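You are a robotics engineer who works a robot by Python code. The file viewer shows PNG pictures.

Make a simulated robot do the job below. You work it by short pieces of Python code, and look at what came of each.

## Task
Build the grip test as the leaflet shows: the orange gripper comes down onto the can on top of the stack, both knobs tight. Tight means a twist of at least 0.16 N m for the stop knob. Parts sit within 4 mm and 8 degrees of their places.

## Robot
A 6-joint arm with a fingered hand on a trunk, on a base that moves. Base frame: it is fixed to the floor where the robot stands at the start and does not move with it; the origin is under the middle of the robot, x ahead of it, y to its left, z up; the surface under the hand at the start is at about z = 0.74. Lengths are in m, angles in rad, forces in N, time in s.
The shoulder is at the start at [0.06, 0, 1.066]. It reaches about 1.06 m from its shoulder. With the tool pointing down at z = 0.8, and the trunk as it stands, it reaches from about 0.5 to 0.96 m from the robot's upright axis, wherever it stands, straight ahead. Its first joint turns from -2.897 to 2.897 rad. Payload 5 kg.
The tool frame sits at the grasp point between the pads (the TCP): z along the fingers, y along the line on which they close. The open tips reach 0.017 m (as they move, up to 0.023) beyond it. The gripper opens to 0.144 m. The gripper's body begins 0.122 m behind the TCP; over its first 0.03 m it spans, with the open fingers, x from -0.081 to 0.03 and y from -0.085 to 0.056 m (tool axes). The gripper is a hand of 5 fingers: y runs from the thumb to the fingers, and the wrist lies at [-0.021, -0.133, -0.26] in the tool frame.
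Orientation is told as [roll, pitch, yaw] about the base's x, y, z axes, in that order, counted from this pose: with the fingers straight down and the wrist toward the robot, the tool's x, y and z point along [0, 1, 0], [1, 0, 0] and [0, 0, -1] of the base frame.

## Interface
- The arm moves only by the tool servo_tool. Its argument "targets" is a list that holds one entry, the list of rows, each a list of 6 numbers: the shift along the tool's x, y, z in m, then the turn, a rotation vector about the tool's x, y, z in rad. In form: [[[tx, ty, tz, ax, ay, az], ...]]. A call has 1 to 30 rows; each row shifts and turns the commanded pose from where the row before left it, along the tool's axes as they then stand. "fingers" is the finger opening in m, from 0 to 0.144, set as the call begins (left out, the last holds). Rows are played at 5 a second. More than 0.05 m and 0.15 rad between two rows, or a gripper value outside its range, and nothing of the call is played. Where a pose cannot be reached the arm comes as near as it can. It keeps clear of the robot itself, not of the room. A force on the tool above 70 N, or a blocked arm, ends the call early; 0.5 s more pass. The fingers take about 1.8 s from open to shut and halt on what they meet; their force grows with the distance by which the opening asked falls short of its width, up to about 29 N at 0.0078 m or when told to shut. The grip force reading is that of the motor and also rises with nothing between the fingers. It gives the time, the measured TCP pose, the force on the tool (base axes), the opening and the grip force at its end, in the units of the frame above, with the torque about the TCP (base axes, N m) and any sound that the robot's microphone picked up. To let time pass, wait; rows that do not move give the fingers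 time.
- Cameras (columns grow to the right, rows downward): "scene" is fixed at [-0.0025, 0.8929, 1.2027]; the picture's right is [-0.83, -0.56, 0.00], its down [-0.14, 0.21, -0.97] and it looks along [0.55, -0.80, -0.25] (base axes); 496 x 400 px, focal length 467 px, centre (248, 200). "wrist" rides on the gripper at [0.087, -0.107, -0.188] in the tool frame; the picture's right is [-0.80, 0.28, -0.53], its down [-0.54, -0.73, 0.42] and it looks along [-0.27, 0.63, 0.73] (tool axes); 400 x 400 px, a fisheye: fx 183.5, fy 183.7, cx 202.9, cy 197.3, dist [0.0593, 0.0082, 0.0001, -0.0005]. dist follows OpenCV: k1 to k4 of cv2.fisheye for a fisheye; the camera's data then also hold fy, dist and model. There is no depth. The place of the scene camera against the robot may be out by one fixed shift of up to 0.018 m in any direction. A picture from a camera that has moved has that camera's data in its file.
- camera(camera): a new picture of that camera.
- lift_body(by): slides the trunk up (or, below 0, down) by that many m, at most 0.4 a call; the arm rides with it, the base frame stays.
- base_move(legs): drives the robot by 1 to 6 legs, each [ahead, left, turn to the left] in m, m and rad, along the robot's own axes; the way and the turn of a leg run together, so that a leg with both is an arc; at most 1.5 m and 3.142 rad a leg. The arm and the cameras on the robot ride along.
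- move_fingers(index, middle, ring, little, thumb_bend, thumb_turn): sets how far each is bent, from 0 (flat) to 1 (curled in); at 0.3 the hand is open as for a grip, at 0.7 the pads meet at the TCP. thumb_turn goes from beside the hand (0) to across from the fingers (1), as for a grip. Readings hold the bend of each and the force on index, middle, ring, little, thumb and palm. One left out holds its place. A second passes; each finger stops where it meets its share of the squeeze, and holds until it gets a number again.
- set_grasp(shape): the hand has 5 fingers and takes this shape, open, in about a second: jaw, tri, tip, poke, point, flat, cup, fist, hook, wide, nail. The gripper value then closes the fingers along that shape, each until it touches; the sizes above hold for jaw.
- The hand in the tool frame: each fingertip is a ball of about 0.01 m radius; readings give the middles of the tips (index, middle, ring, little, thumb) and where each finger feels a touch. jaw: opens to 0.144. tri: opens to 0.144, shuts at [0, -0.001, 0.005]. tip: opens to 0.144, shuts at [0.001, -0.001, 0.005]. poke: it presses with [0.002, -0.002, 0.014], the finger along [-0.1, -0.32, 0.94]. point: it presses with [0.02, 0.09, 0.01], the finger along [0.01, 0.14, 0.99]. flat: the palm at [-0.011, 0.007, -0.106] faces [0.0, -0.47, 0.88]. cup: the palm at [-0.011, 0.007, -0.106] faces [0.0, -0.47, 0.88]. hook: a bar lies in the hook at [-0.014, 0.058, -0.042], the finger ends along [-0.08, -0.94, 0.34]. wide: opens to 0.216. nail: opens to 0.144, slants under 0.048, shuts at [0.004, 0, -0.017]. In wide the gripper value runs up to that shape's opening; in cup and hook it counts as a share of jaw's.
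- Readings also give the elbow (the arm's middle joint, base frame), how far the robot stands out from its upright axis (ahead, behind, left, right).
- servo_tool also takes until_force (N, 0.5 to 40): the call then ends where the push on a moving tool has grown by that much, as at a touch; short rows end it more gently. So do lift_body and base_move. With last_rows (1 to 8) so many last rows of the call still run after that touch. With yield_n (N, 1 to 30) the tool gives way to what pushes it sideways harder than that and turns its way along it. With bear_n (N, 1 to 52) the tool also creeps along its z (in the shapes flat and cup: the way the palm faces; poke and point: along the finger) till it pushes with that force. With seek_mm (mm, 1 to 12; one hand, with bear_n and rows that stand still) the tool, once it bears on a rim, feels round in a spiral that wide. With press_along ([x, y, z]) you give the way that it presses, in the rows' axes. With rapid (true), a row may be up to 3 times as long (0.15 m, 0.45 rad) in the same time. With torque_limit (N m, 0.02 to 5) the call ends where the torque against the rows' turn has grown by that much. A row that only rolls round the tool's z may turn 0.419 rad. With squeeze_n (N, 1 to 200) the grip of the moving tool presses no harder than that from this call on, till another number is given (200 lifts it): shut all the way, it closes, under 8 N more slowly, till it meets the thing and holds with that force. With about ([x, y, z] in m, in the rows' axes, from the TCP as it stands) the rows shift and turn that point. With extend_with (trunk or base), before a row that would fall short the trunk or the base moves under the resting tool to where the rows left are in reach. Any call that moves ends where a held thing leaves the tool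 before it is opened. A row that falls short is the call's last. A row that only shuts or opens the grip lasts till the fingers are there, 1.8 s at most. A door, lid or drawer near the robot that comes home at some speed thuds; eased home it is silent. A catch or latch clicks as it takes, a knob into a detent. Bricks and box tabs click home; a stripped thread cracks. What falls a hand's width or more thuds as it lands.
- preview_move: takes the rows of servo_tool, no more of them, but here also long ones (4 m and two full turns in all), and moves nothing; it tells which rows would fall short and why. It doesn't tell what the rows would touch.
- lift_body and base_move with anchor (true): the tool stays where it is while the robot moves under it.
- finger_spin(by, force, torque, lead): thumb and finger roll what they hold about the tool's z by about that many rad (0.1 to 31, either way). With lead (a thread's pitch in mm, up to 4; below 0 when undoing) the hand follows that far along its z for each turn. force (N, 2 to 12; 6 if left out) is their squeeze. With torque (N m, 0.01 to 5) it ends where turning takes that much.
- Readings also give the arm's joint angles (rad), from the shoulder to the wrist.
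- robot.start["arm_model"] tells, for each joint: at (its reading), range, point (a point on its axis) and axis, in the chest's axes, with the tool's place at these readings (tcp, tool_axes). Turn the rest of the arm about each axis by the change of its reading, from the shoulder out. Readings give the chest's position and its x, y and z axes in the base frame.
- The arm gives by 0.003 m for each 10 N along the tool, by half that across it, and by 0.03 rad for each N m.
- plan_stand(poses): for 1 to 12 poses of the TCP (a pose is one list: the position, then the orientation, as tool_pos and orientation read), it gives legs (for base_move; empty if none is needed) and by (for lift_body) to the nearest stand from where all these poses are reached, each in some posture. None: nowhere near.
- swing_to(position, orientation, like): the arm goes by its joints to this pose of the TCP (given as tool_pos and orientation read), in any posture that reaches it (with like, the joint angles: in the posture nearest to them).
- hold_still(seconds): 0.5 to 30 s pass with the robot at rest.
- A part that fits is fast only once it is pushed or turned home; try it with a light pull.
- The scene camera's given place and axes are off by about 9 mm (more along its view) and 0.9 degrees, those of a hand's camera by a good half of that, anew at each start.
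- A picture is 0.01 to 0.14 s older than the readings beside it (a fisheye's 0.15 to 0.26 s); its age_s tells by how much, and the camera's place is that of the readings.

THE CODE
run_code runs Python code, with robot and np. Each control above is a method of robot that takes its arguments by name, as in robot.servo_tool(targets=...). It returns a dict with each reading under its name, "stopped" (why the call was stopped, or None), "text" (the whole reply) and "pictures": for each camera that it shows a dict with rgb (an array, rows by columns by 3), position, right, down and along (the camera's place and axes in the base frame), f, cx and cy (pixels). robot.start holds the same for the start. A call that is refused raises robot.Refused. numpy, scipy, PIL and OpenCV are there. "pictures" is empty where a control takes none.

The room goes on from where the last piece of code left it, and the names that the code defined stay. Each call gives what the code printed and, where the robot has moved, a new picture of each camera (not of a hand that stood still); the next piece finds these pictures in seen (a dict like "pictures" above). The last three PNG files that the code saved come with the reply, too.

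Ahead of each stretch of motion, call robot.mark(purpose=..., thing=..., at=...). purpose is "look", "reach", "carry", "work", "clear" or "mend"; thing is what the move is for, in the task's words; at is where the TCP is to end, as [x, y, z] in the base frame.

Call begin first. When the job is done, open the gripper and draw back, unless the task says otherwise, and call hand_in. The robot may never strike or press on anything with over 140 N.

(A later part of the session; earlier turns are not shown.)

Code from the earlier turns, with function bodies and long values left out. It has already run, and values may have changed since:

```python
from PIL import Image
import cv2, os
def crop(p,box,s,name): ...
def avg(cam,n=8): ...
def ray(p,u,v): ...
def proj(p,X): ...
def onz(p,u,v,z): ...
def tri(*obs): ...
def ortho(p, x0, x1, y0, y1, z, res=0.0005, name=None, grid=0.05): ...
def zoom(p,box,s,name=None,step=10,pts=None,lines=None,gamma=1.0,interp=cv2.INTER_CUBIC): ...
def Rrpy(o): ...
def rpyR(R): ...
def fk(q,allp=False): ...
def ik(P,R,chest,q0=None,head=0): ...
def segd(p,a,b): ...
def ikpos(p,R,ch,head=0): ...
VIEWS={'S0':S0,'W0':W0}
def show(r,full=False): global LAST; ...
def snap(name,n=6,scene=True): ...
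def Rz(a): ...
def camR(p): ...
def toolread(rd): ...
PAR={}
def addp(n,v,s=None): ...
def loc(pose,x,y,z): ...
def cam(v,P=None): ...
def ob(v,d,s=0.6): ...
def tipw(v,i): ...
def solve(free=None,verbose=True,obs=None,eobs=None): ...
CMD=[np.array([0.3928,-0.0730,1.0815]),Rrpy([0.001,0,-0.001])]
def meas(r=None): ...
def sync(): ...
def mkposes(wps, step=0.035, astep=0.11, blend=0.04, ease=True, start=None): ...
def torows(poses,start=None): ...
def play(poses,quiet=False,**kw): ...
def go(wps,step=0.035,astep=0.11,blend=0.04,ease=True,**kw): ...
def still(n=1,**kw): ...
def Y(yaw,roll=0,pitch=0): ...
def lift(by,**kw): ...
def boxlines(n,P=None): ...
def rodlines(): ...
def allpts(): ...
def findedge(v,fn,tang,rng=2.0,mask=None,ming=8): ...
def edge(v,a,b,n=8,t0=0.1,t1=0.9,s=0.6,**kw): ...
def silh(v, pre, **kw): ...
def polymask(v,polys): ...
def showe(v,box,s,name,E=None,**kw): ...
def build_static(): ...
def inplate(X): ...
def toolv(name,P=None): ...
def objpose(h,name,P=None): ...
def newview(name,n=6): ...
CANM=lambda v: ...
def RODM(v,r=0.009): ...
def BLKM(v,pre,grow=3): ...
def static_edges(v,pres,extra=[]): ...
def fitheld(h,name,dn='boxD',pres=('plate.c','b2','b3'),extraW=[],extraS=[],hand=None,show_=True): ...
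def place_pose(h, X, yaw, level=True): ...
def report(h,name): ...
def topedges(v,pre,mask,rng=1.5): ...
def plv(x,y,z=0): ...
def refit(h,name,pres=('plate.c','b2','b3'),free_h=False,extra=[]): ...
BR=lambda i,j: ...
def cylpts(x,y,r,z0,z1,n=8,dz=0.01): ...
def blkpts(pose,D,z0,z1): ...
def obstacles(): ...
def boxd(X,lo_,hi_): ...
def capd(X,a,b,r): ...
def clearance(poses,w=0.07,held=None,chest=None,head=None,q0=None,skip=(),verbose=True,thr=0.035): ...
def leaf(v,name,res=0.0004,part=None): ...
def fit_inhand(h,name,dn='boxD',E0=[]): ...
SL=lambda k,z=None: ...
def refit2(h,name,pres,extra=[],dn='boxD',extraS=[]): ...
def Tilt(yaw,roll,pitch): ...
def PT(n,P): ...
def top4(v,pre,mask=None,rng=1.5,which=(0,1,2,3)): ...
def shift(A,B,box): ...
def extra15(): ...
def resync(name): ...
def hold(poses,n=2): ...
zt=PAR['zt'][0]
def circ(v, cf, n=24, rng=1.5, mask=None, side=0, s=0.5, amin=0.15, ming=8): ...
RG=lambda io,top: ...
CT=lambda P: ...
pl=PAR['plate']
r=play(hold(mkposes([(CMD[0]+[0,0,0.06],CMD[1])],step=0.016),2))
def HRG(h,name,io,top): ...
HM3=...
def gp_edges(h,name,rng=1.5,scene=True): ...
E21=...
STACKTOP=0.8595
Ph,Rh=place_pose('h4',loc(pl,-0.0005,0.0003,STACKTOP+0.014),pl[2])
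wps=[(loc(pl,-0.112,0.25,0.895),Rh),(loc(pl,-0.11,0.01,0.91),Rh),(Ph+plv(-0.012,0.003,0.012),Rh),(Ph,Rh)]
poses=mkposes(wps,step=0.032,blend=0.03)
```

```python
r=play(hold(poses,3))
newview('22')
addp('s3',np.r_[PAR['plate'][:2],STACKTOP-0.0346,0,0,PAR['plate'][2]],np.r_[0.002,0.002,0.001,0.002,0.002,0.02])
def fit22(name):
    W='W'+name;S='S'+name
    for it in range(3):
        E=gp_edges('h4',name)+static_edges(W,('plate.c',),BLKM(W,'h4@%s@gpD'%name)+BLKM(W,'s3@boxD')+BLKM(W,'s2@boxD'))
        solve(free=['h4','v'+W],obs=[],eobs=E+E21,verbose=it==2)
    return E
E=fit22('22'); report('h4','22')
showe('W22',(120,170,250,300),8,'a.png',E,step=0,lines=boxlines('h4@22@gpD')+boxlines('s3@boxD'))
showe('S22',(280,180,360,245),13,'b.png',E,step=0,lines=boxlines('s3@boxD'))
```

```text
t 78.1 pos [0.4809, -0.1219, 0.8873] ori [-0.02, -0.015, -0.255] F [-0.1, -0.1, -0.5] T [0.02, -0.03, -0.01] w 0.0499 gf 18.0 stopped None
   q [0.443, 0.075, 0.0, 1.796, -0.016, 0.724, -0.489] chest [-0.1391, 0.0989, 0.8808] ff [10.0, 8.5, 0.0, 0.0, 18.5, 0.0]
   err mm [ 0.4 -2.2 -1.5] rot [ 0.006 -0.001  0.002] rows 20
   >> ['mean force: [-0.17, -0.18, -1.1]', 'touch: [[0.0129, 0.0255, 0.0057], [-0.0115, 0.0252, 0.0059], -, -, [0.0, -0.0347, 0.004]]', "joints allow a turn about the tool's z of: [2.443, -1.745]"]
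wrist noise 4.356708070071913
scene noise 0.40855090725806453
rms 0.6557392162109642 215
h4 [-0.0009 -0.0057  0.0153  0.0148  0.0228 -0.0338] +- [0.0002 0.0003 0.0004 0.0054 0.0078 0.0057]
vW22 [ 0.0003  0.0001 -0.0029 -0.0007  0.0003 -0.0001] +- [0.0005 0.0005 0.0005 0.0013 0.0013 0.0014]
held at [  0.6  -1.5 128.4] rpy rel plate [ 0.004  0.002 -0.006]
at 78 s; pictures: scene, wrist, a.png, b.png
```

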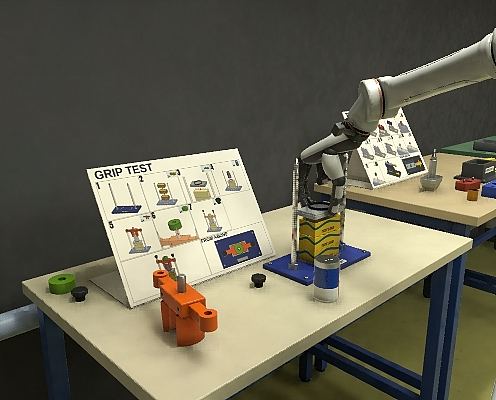

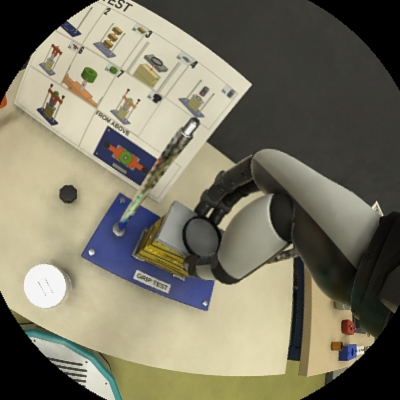

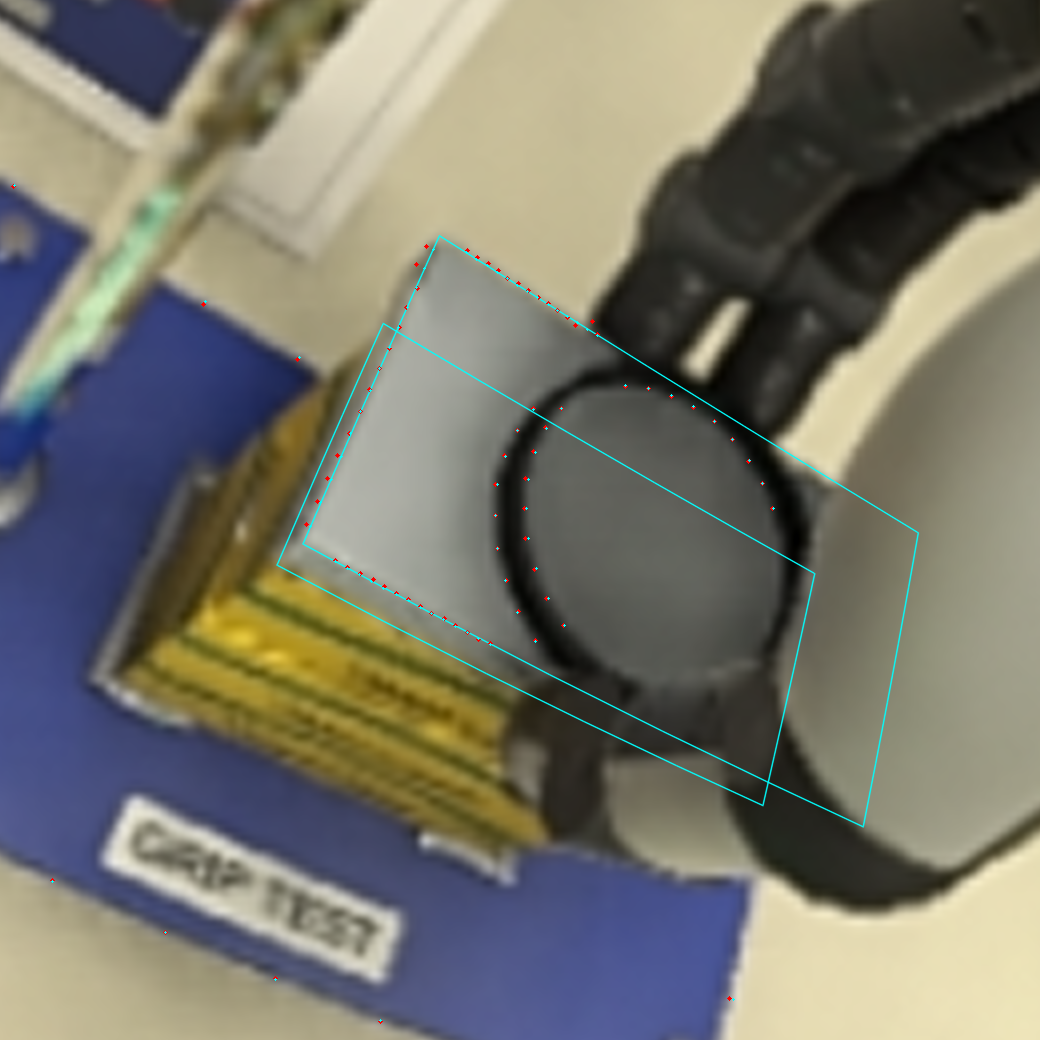

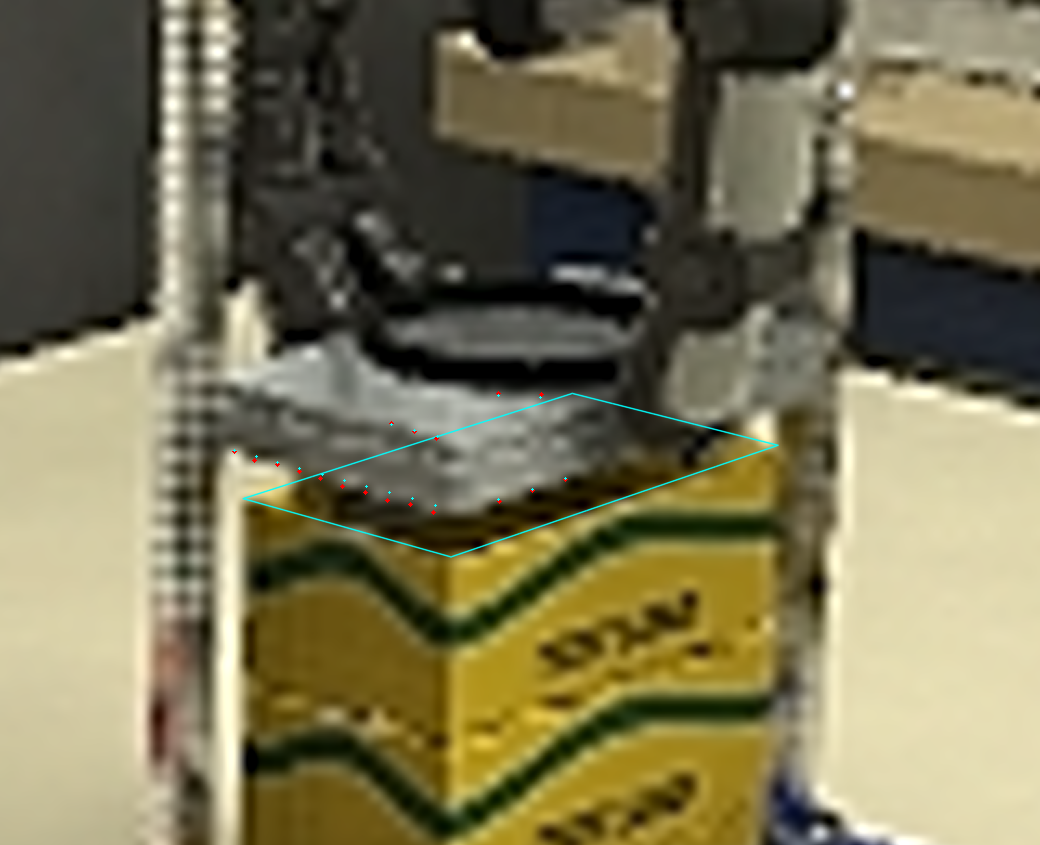

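```python
P1=CMD[0]+plv(-0.0012,0.0018,-0.003); R1=Rz(0.004)@CMD[1]
r=play([(P1,R1)]*2+[(P1+[0,0,-z],R1) for z in(0.003,0.006,0.009,0.012,0.015,0.018)],until_force=4)
newview('23')
E=fit22('23'); report('h4','23')
showe('W23',(120,170,250,300),8,'a.png',E,step=0,lines=boxlines('s3@boxD'))
zoom(cam('S23'),(280,180,360,245),13,'b.png',step=0)
```

```text
t 80.0 pos [0.4808, -0.1188, 0.8781] ori [-0.018, -0.012, -0.257] F [-0.6, -0.3, 1.2] T [0.0, 0.02, -0.02] w 0.0499 gf 18.1 stopped stopped in row 7: the force on the tool changed by as much as was asked; the commanded pose now lies on the row's line, as far along as the tool got
   q [0.438, 0.077, 0.0, 1.819, -0.009, 0.698, -0.478] chest [-0.1391, 0.0989, 0.8808] ff [10.0, 8.4, 0.1, 0.0, 18.8, 0.0]
   err mm [ 1.1 -1.1 10.3] rot [ 0.009  0.002 -0.003] rows 8
   >> ['touch: [[0.0125, 0.0246, 0.006], [-0.0118, 0.0246, 0.0061], -, -, [0.0003, -0.0349, 0.0034]]', "joints allow a turn about the tool's z of: [2.443, -1.745]", "stopped in row 7: the force on the tool changed by as much as was asked; the commanded pose now lies on the row's line, as far along as the tool got"]
wrist noise 3.9682280087609985
scene noise 0.4095262096774194
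rms 0.7491870443563087 212
h4 [-0.0009 -0.0057  0.0153  0.0114  0.0243 -0.0327] +- [0.0002 0.0003 0.0004 0.0056 0.0079 0.0059]
vW23 [ 0.001   0.0007 -0.0018  0.0001 -0.0002  0.0001] +- [0.0005 0.0005 0.0005 0.0013 0.0014 0.0014]
held at [ -1.    1.4 119.5] rpy rel plate [ 0.005 -0.001 -0.007]
at 80 s; pictures: scene, wrist, a.png, b.png
```

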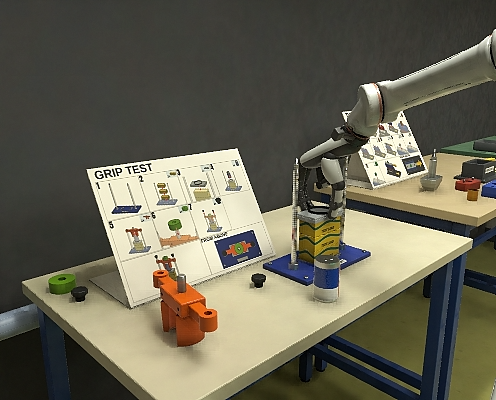

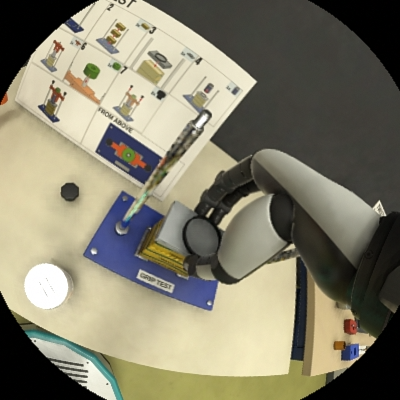

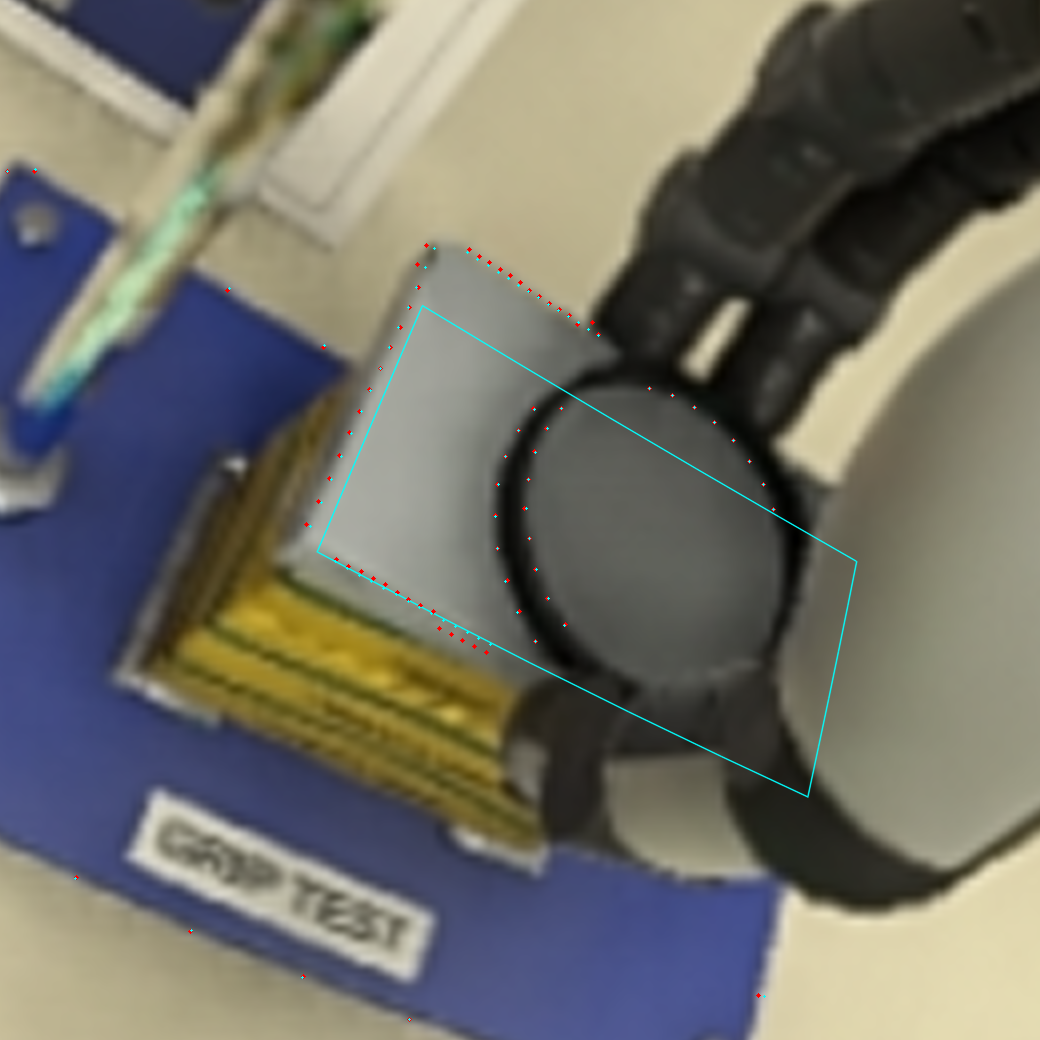

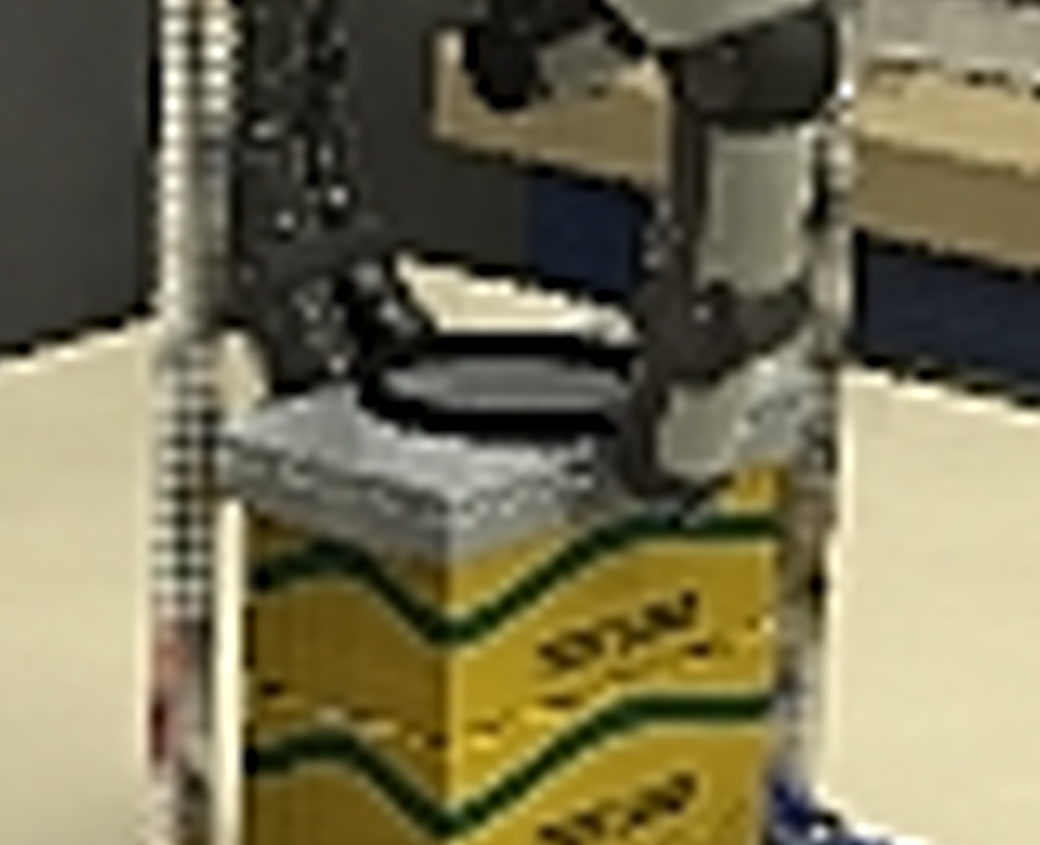

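```python
zoom(cam('W22'),(128,210,190,275),18,'a.png',step=5,gamma=0.8,lines=[[PT('s3@boxD.-1.1.1',PAR),PT('s3@boxD.-1.1.1',PAR)-[0,0,0.107]],[PT('s3@boxD.1.1.1',PAR),PT('s3@boxD.1.1.1',PAR)-[0,0,0.107]]])
zoom(cam('W10'),(55,50,165,205),8,'b.png',step=0)
zoom(cam('W16'),(0,0,200,200),6,'c.png',step=0)
```

```text
at 80 s; pictures: a.png, b.png, c.png
```

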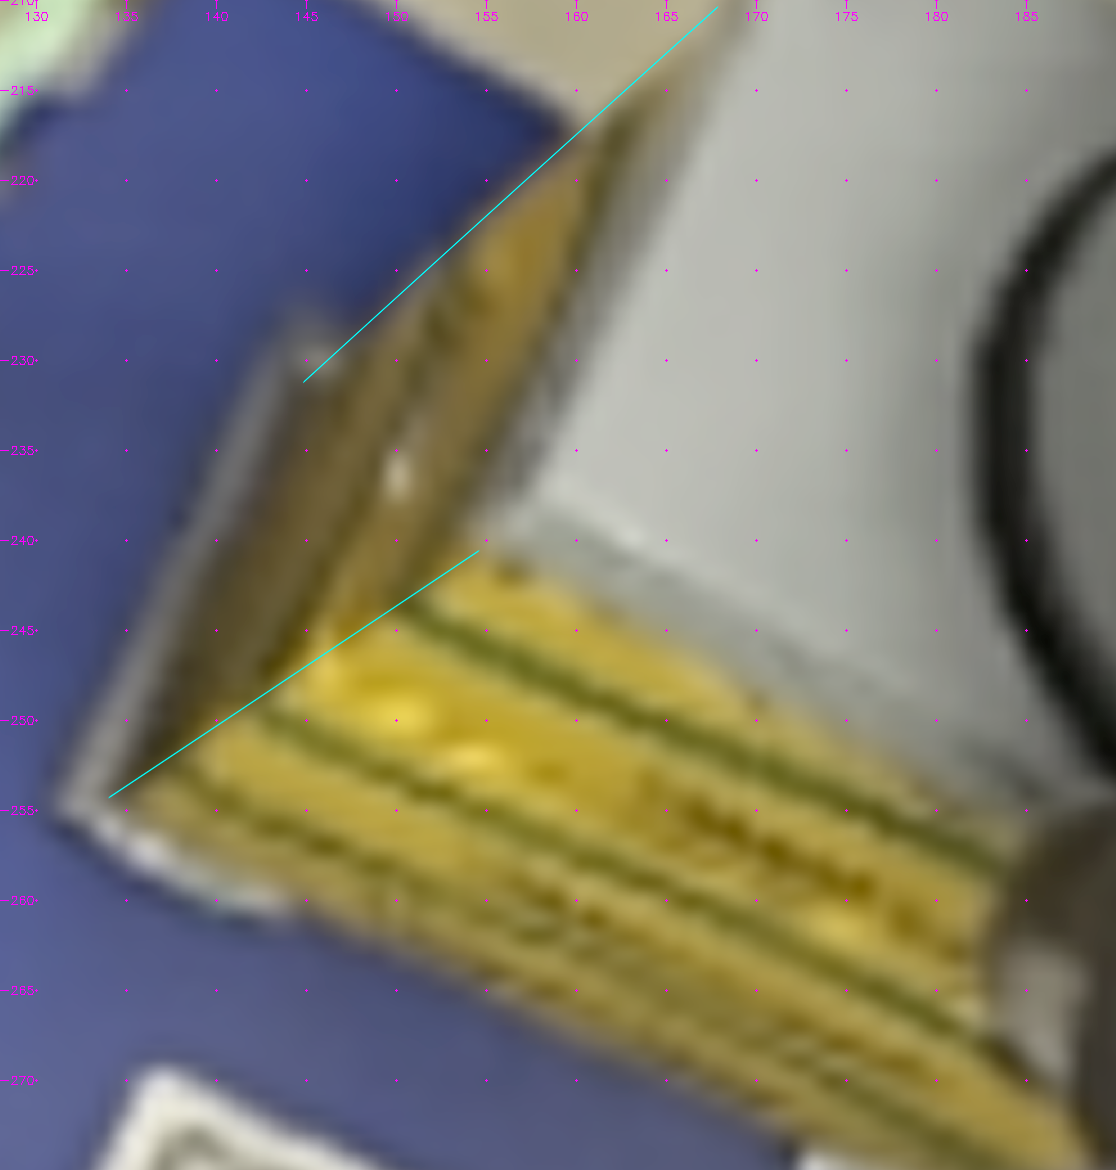

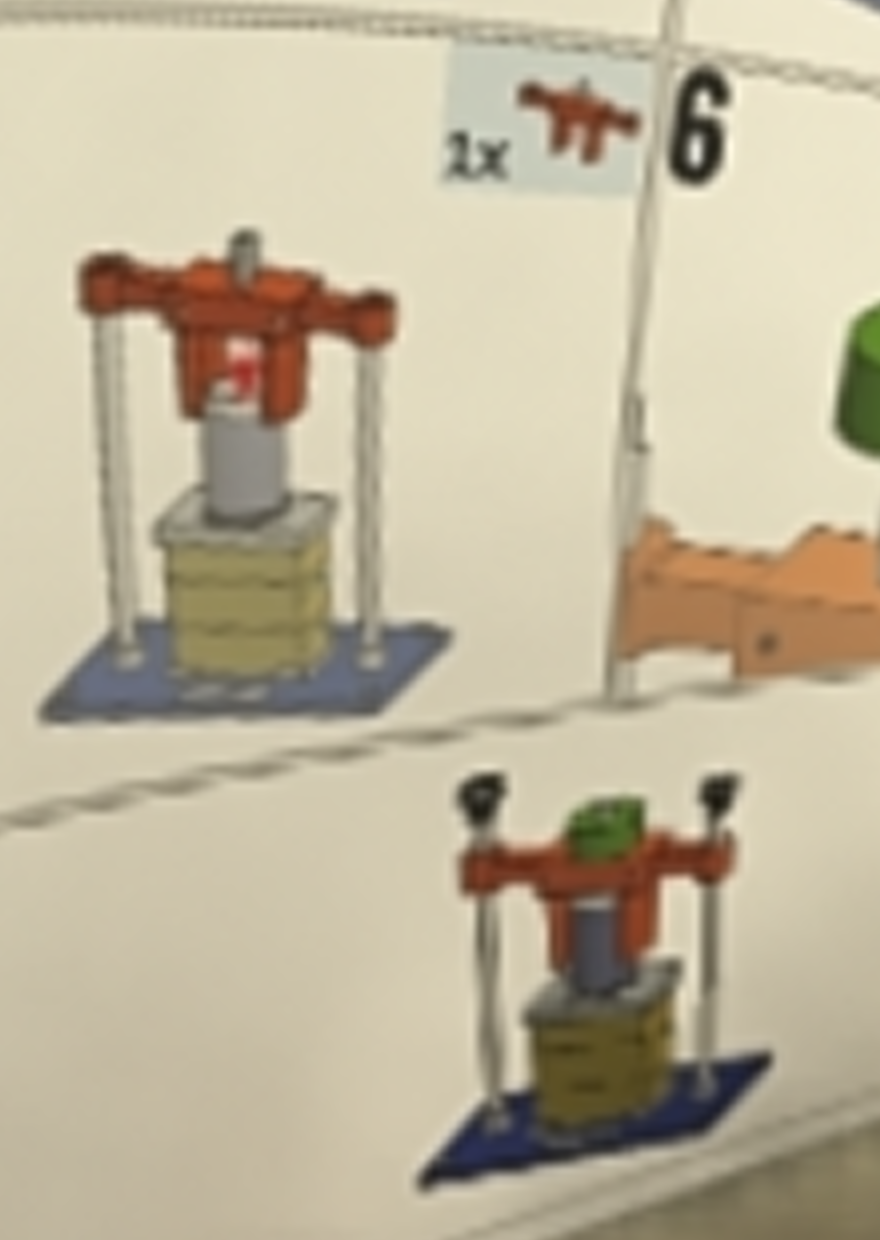

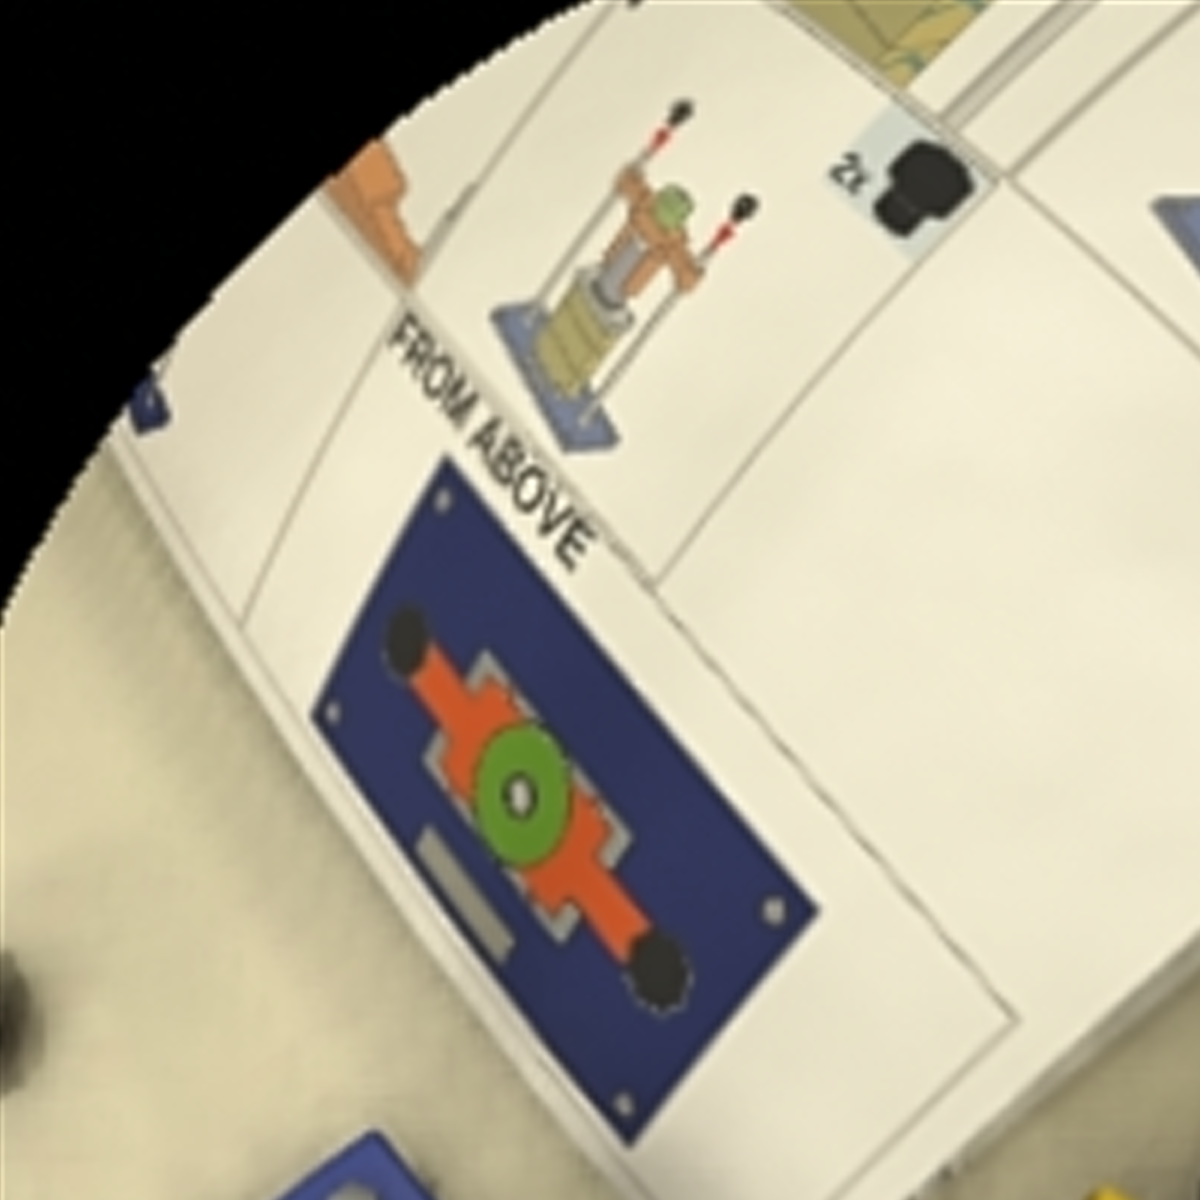

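```python
robot.mark(purpose='work',thing='grey plate',at=(CMD[0]-[0,0,0.006]).tolist())
P1=CMD[0]+plv(0.0006,-0.0014,0.0005); R1=Rz(0.011)@CMD[1]
r=play([(P1,R1)]*3+[(P1+[0,0,-z],R1) for z in(0.002,0.004,0.006,0.008,0.010,0.012)],until_force=4)
newview('24')
E=fit22('24'); report('h4','24')
zoom(cam('S24'),(280,180,360,245),13,'b.png',step=0)
```

```text
t 82.5 pos [0.4799, -0.1209, 0.8684] ori [-0.026, -0.017, -0.24] F [-0.3, 0.5, 0.5] T [0.02, -0.02, 0.01] w 0.0496 gf 18.4 stopped stopped in row 9: the force on the tool changed by as much as was asked; the commanded pose now lies on the row's line, as far along as the tool got
   q [0.443, 0.082, 0.0, 1.834, 0.021, 0.67, -0.51] chest [-0.1391, 0.0989, 0.8808] ff [10.3, 8.7, 0.1, 0.0, 18.9, 0.1]
   err mm [-1.2 -0.6  1.8] rot [-0.009 -0.003  0.006] rows 9
   >> ['touch: [[0.0122, 0.0243, 0.0056], [-0.0116, 0.0247, 0.0047], -, -, [0.0, -0.0344, 0.0036]]', "joints allow a turn about the tool's z of: [2.443, -1.745]", "stopped in row 9: the force on the tool changed by as much as was asked; the commanded pose now lies on the row's line, as far along as the tool got"]
wrist noise 3.024739025984303
scene noise 0.40946572580645163
rms 0.5939632895264818 211
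h4 [-0.001  -0.0056  0.0155  0.0083  0.0285 -0.0402] +- [0.0002 0.0003 0.0004 0.0054 0.0077 0.0056]
vW24 [ 0.0012  0.0006 -0.0007  0.0001 -0.001   0.0003] +- [0.0006 0.0005 0.0004 0.0013 0.0015 0.0014]
held at [  0.6  -0.7 110.7] rpy rel plate [ 0.004 -0.008  0.017]
at 83 s; pictures: scene, wrist, b.png
```

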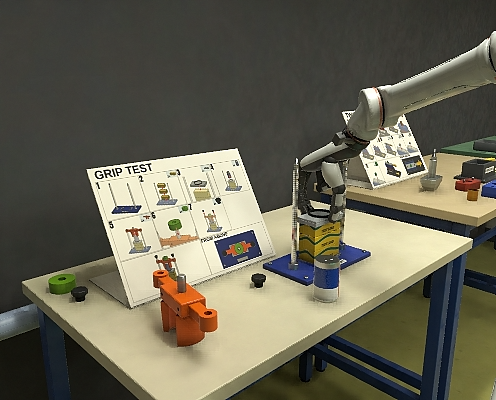

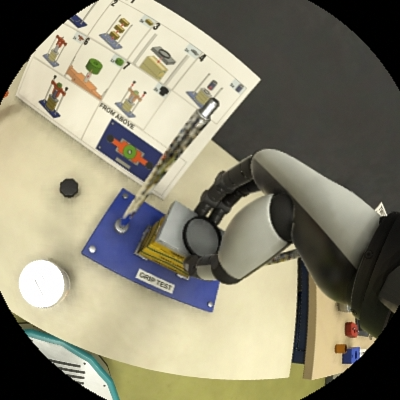

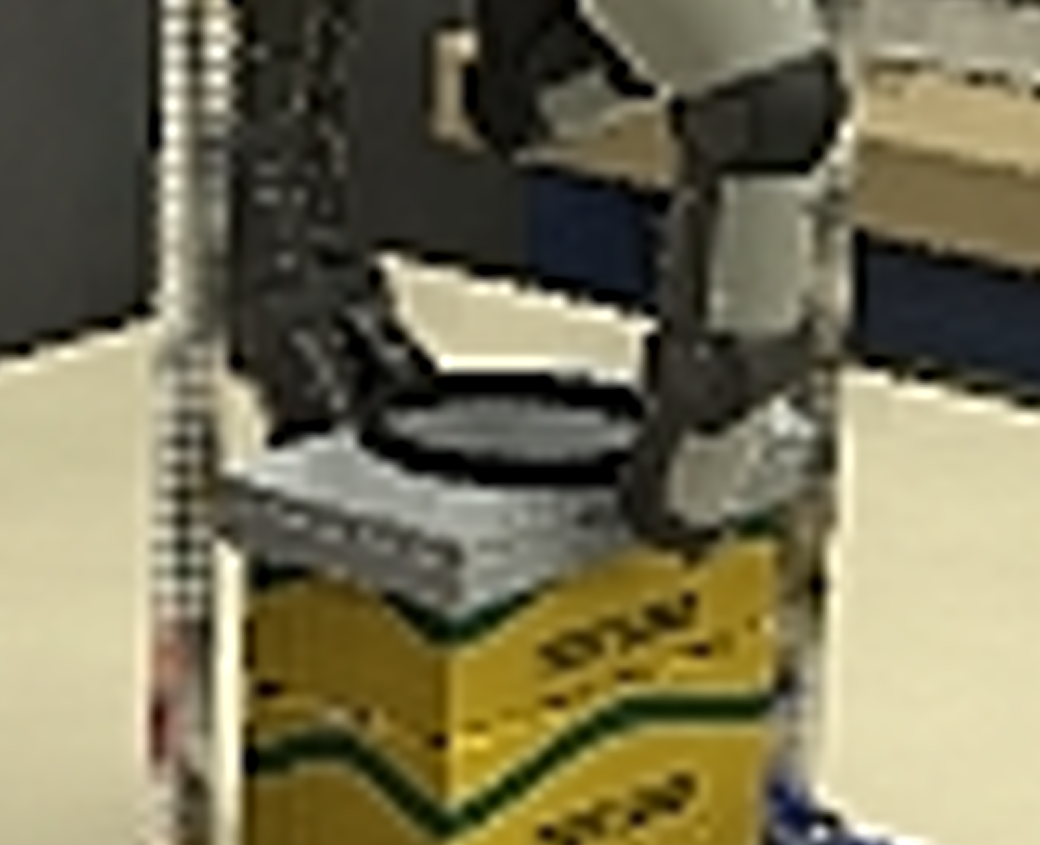

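```python
def leafpart(v,u0,u1,w0,w1,res=0.0001):
    a,b,c,d=[PAR[k] for k in('lBL','lBR','lTR','lTL')]
    W=int(np.linalg.norm(a-b)*(u1-u0)/res);H=int(np.linalg.norm(a-d)*(w1-w0)/res)
    u,w=np.meshgrid(np.linspace(u0,u1,W),np.linspace(w1,w0,H)); u=u[...,None];w=w[...,None]
    X=(a*(1-u)+b*u)*(1-w)+(d*(1-u)+c*u)*w; uv=proj(cam(v),X).astype(np.float32)
    return cv2.remap(VIEWS[v]['rgb'],uv[...,0],uv[...,1],cv2.INTER_CUBIC)
Image.fromarray(leafpart('W16',0.74,0.99,0.6,0.91)).save('a.png')
Image.fromarray(leafpart('W15',0.74,0.99,0.6,0.91)).save('b.png')
Image.fromarray(leafpart('W10',0.14,0.38,0.02,0.31)).save('c.png')
```

```text
at 83 s; pictures: a.png, b.png, c.png
```

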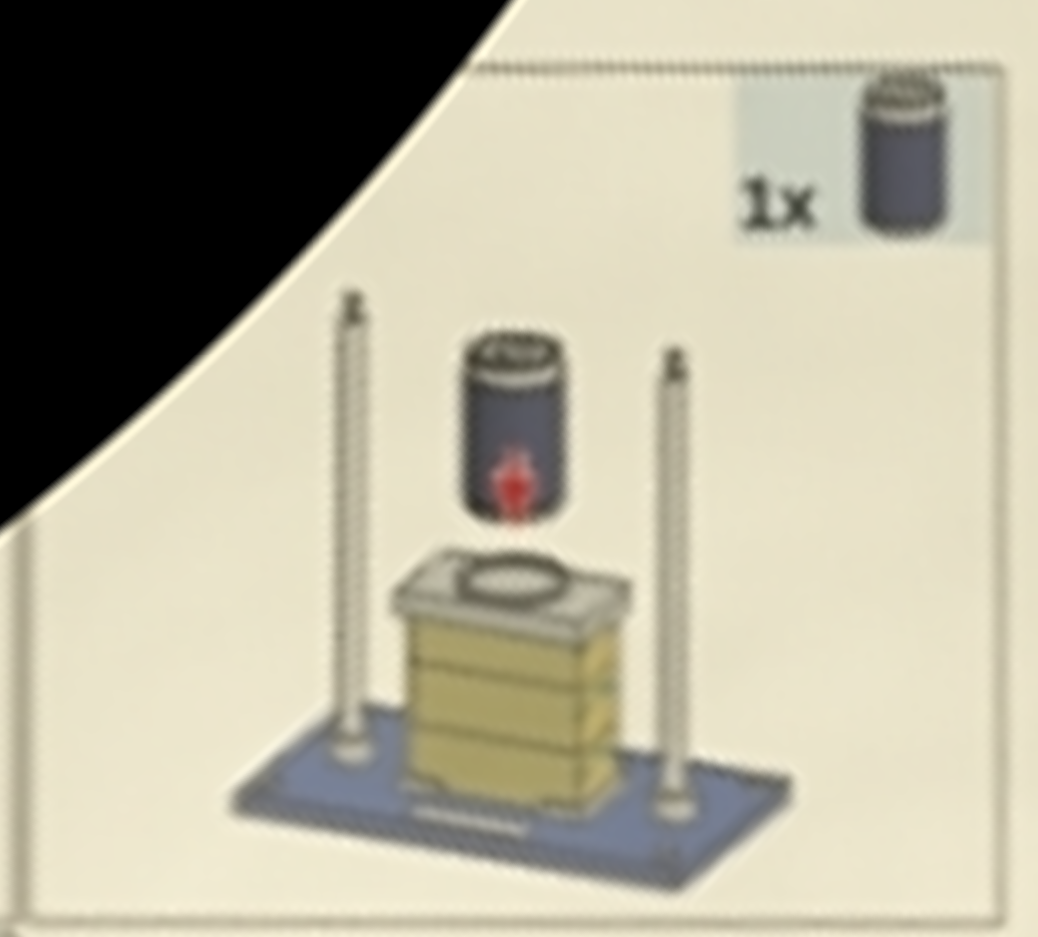

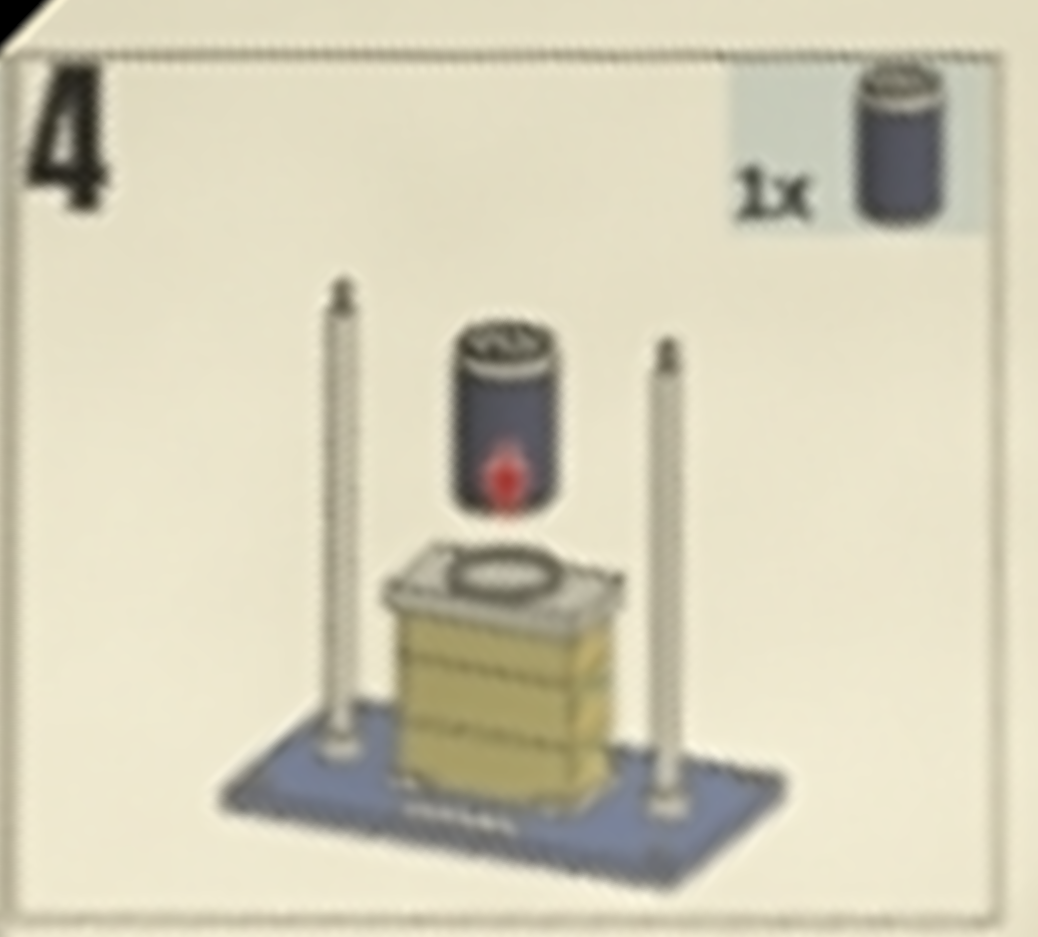

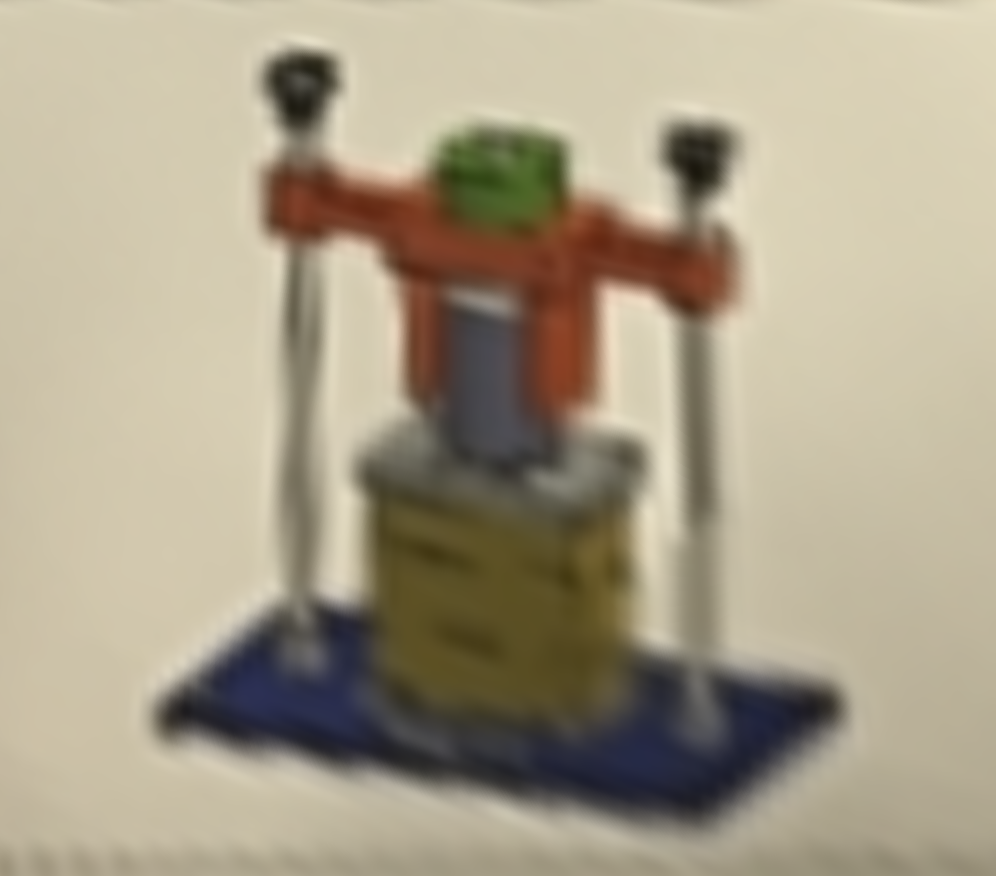

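```python
zc=PAR['zt'][0]+PAR['can'][2]
ims=[ortho(cam(v),0.345,0.41,0.015,0.08,zc,0.00015,grid=0.01) for v in('W3','W8','W13')]
Image.fromarray(np.hstack(ims)).save('a.png')
Image.fromarray(np.hstack([leafpart('W16',0.84,0.885,0.77,0.815,0.00003),leafpart('W16',0.935,0.98,0.855,0.90,0.00003)])).save('b.png')
```

```text
at 83 s; pictures: a.png, b.png
```

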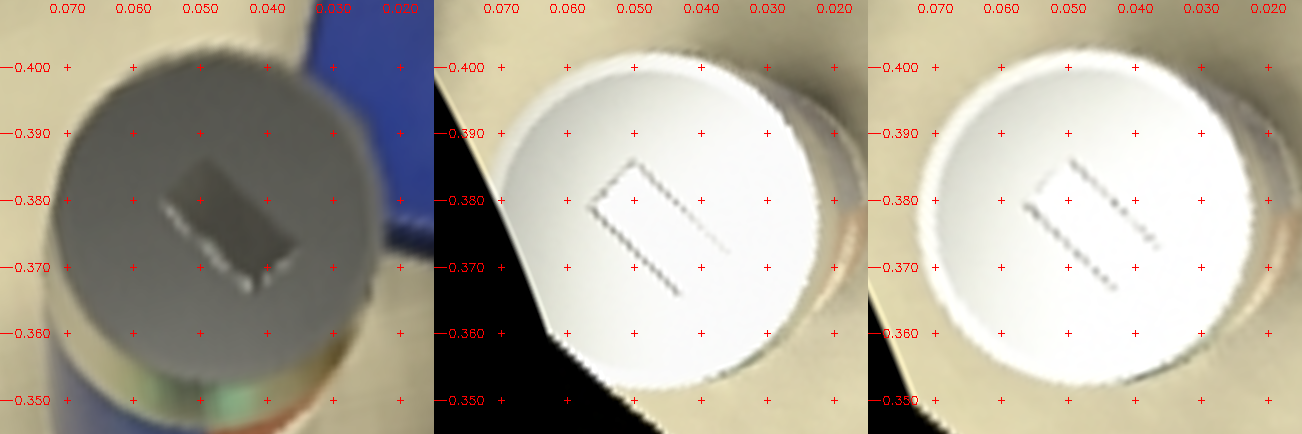

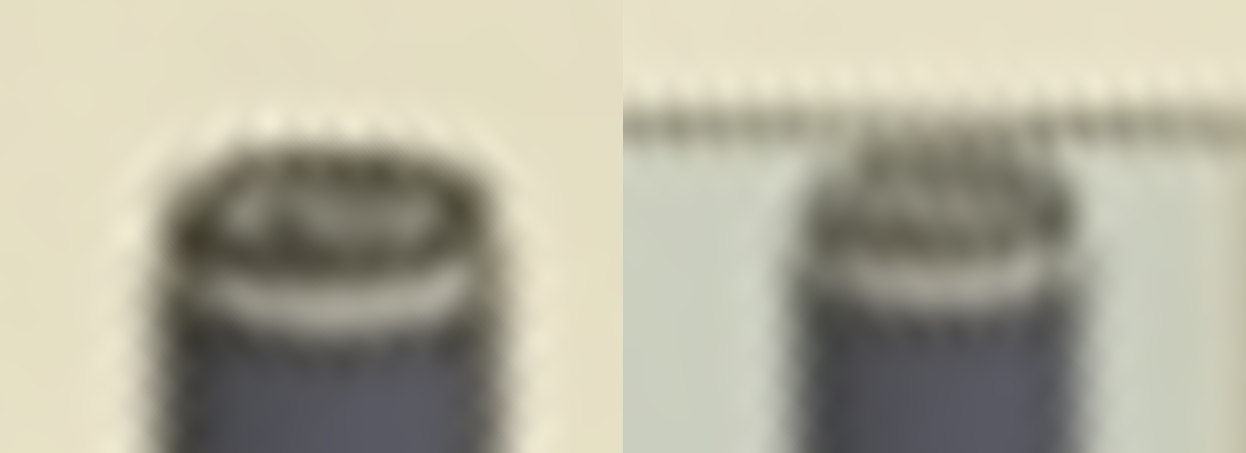

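```python
STACKTOP=0.870
robot.mark(purpose='clear',thing='grey plate',at=(CMD[0]+[0,0,0.04]).tolist())
r=still(1,fingers=0.08)
cn=PAR['can']; Rc=Y(pl[2]-0.55); Gc=np.r_[cn[:2],zt+0.064]
wps=[(CMD[0]+plv(0,0.003,0.04),CMD[1]),(loc(pl,-0.11,0.015,0.915),Y(pl[2])),(Gc+[-0.005,-0.03,0.085],Y(-0.65)),(Gc+[0,0,0.05],Rc)]
poses=mkposes(wps,step=0.032,blend=0.025); print(len(poses))
bb,qs=clearance(poses+[(Gc,Rc)],0.08,thr=0.03)
robot.mark(purpose='reach',thing='can',at=Gc.tolist())
r=play(hold(poses,2))
newview('25')
addp('f4',np.r_[PAR['plate'][:2],zt+0.1107,0,0,PAR['plate'][2]],np.r_[0.003,0.003,0.002,0.01,0.01,0.03])
crc=lambda c,r_:[np.r_[c[0]+r_*np.cos(a),c[1]+r_*np.sin(a),c[2]] for a in np.linspace(0,2*np.pi,25)]
zoom(cam('W25'),(140,120,330,300),6,'a.png',lines=boxlines('f4@gpD')+[crc(PT('can',PAR),0.025)])
zoom(cam('S25'),(280,180,360,275),12,'b.png',lines=boxlines('f4@gpD'))
```

```text
t 84.2 pos [0.4801, -0.121, 0.8685] ori [-0.026, -0.018, -0.241] F [-0.3, -0.3, 0.3] T [0.02, 0.0, 0.0] w 0.0804 gf 0.1 stopped None
   q [0.443, 0.084, 0.0, 1.833, 0.019, 0.67, -0.51] chest [-0.1391, 0.0989, 0.8808] ff [0.0, 0.0, 0.0, 0.1, 0.0, 0.0]
   err mm [ 0.2 -0.1  0.1] rot [-0.    -0.001 -0.001] rows 1
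   >> ['mean force: [0.03, -0.01, 0.19]', "joints allow a turn about the tool's z of: [2.443, -1.745]"]
12
clear: [((0.0, 0), ('stack', 'tips')), ((0.0, 12), ('can', 'fing')), ((0.0, 12), ('can', 'tips')), ((0.01, 0), ('rodR', 'palm'))]
q min [-0.08 -0.32  0.    1.8  -0.96  0.72 -0.61  0.  ] max [0.484 0.072 0.    2.282 0.023 0.971 1.104 0.   ] max dq [0.11 0.08 0.   0.08 0.21 0.12 0.32 0.  ]
t 87.9 pos [0.3771, 0.0486, 0.8558] ori [0.005, 0.006, -0.766] F [0.5, 0.1, 0.1] T [0.01, -0.02, -0.02] w 0.0806 gf 0.1 stopped None
   q [-0.072, -0.246, 0.0, 2.197, -0.895, 0.972, 0.932] chest [-0.1395, 0.0994, 0.8808] ff [0.0, 0.1, 0.0, 0.0, 0.0, 0.0]
   err mm [-0.1  1.1  0.9] rot [0.008 0.001 0.   ] rows 14
   >> ['mean force: [-0.17, 0.15, -0.02]', "joints allow a turn about the tool's z of: [3.316, -0.524]"]
wrist noise 3.2470268004275735
scene noise 0.4085819892473118
at 88 s; pictures: scene, wrist, a.png, b.png
```

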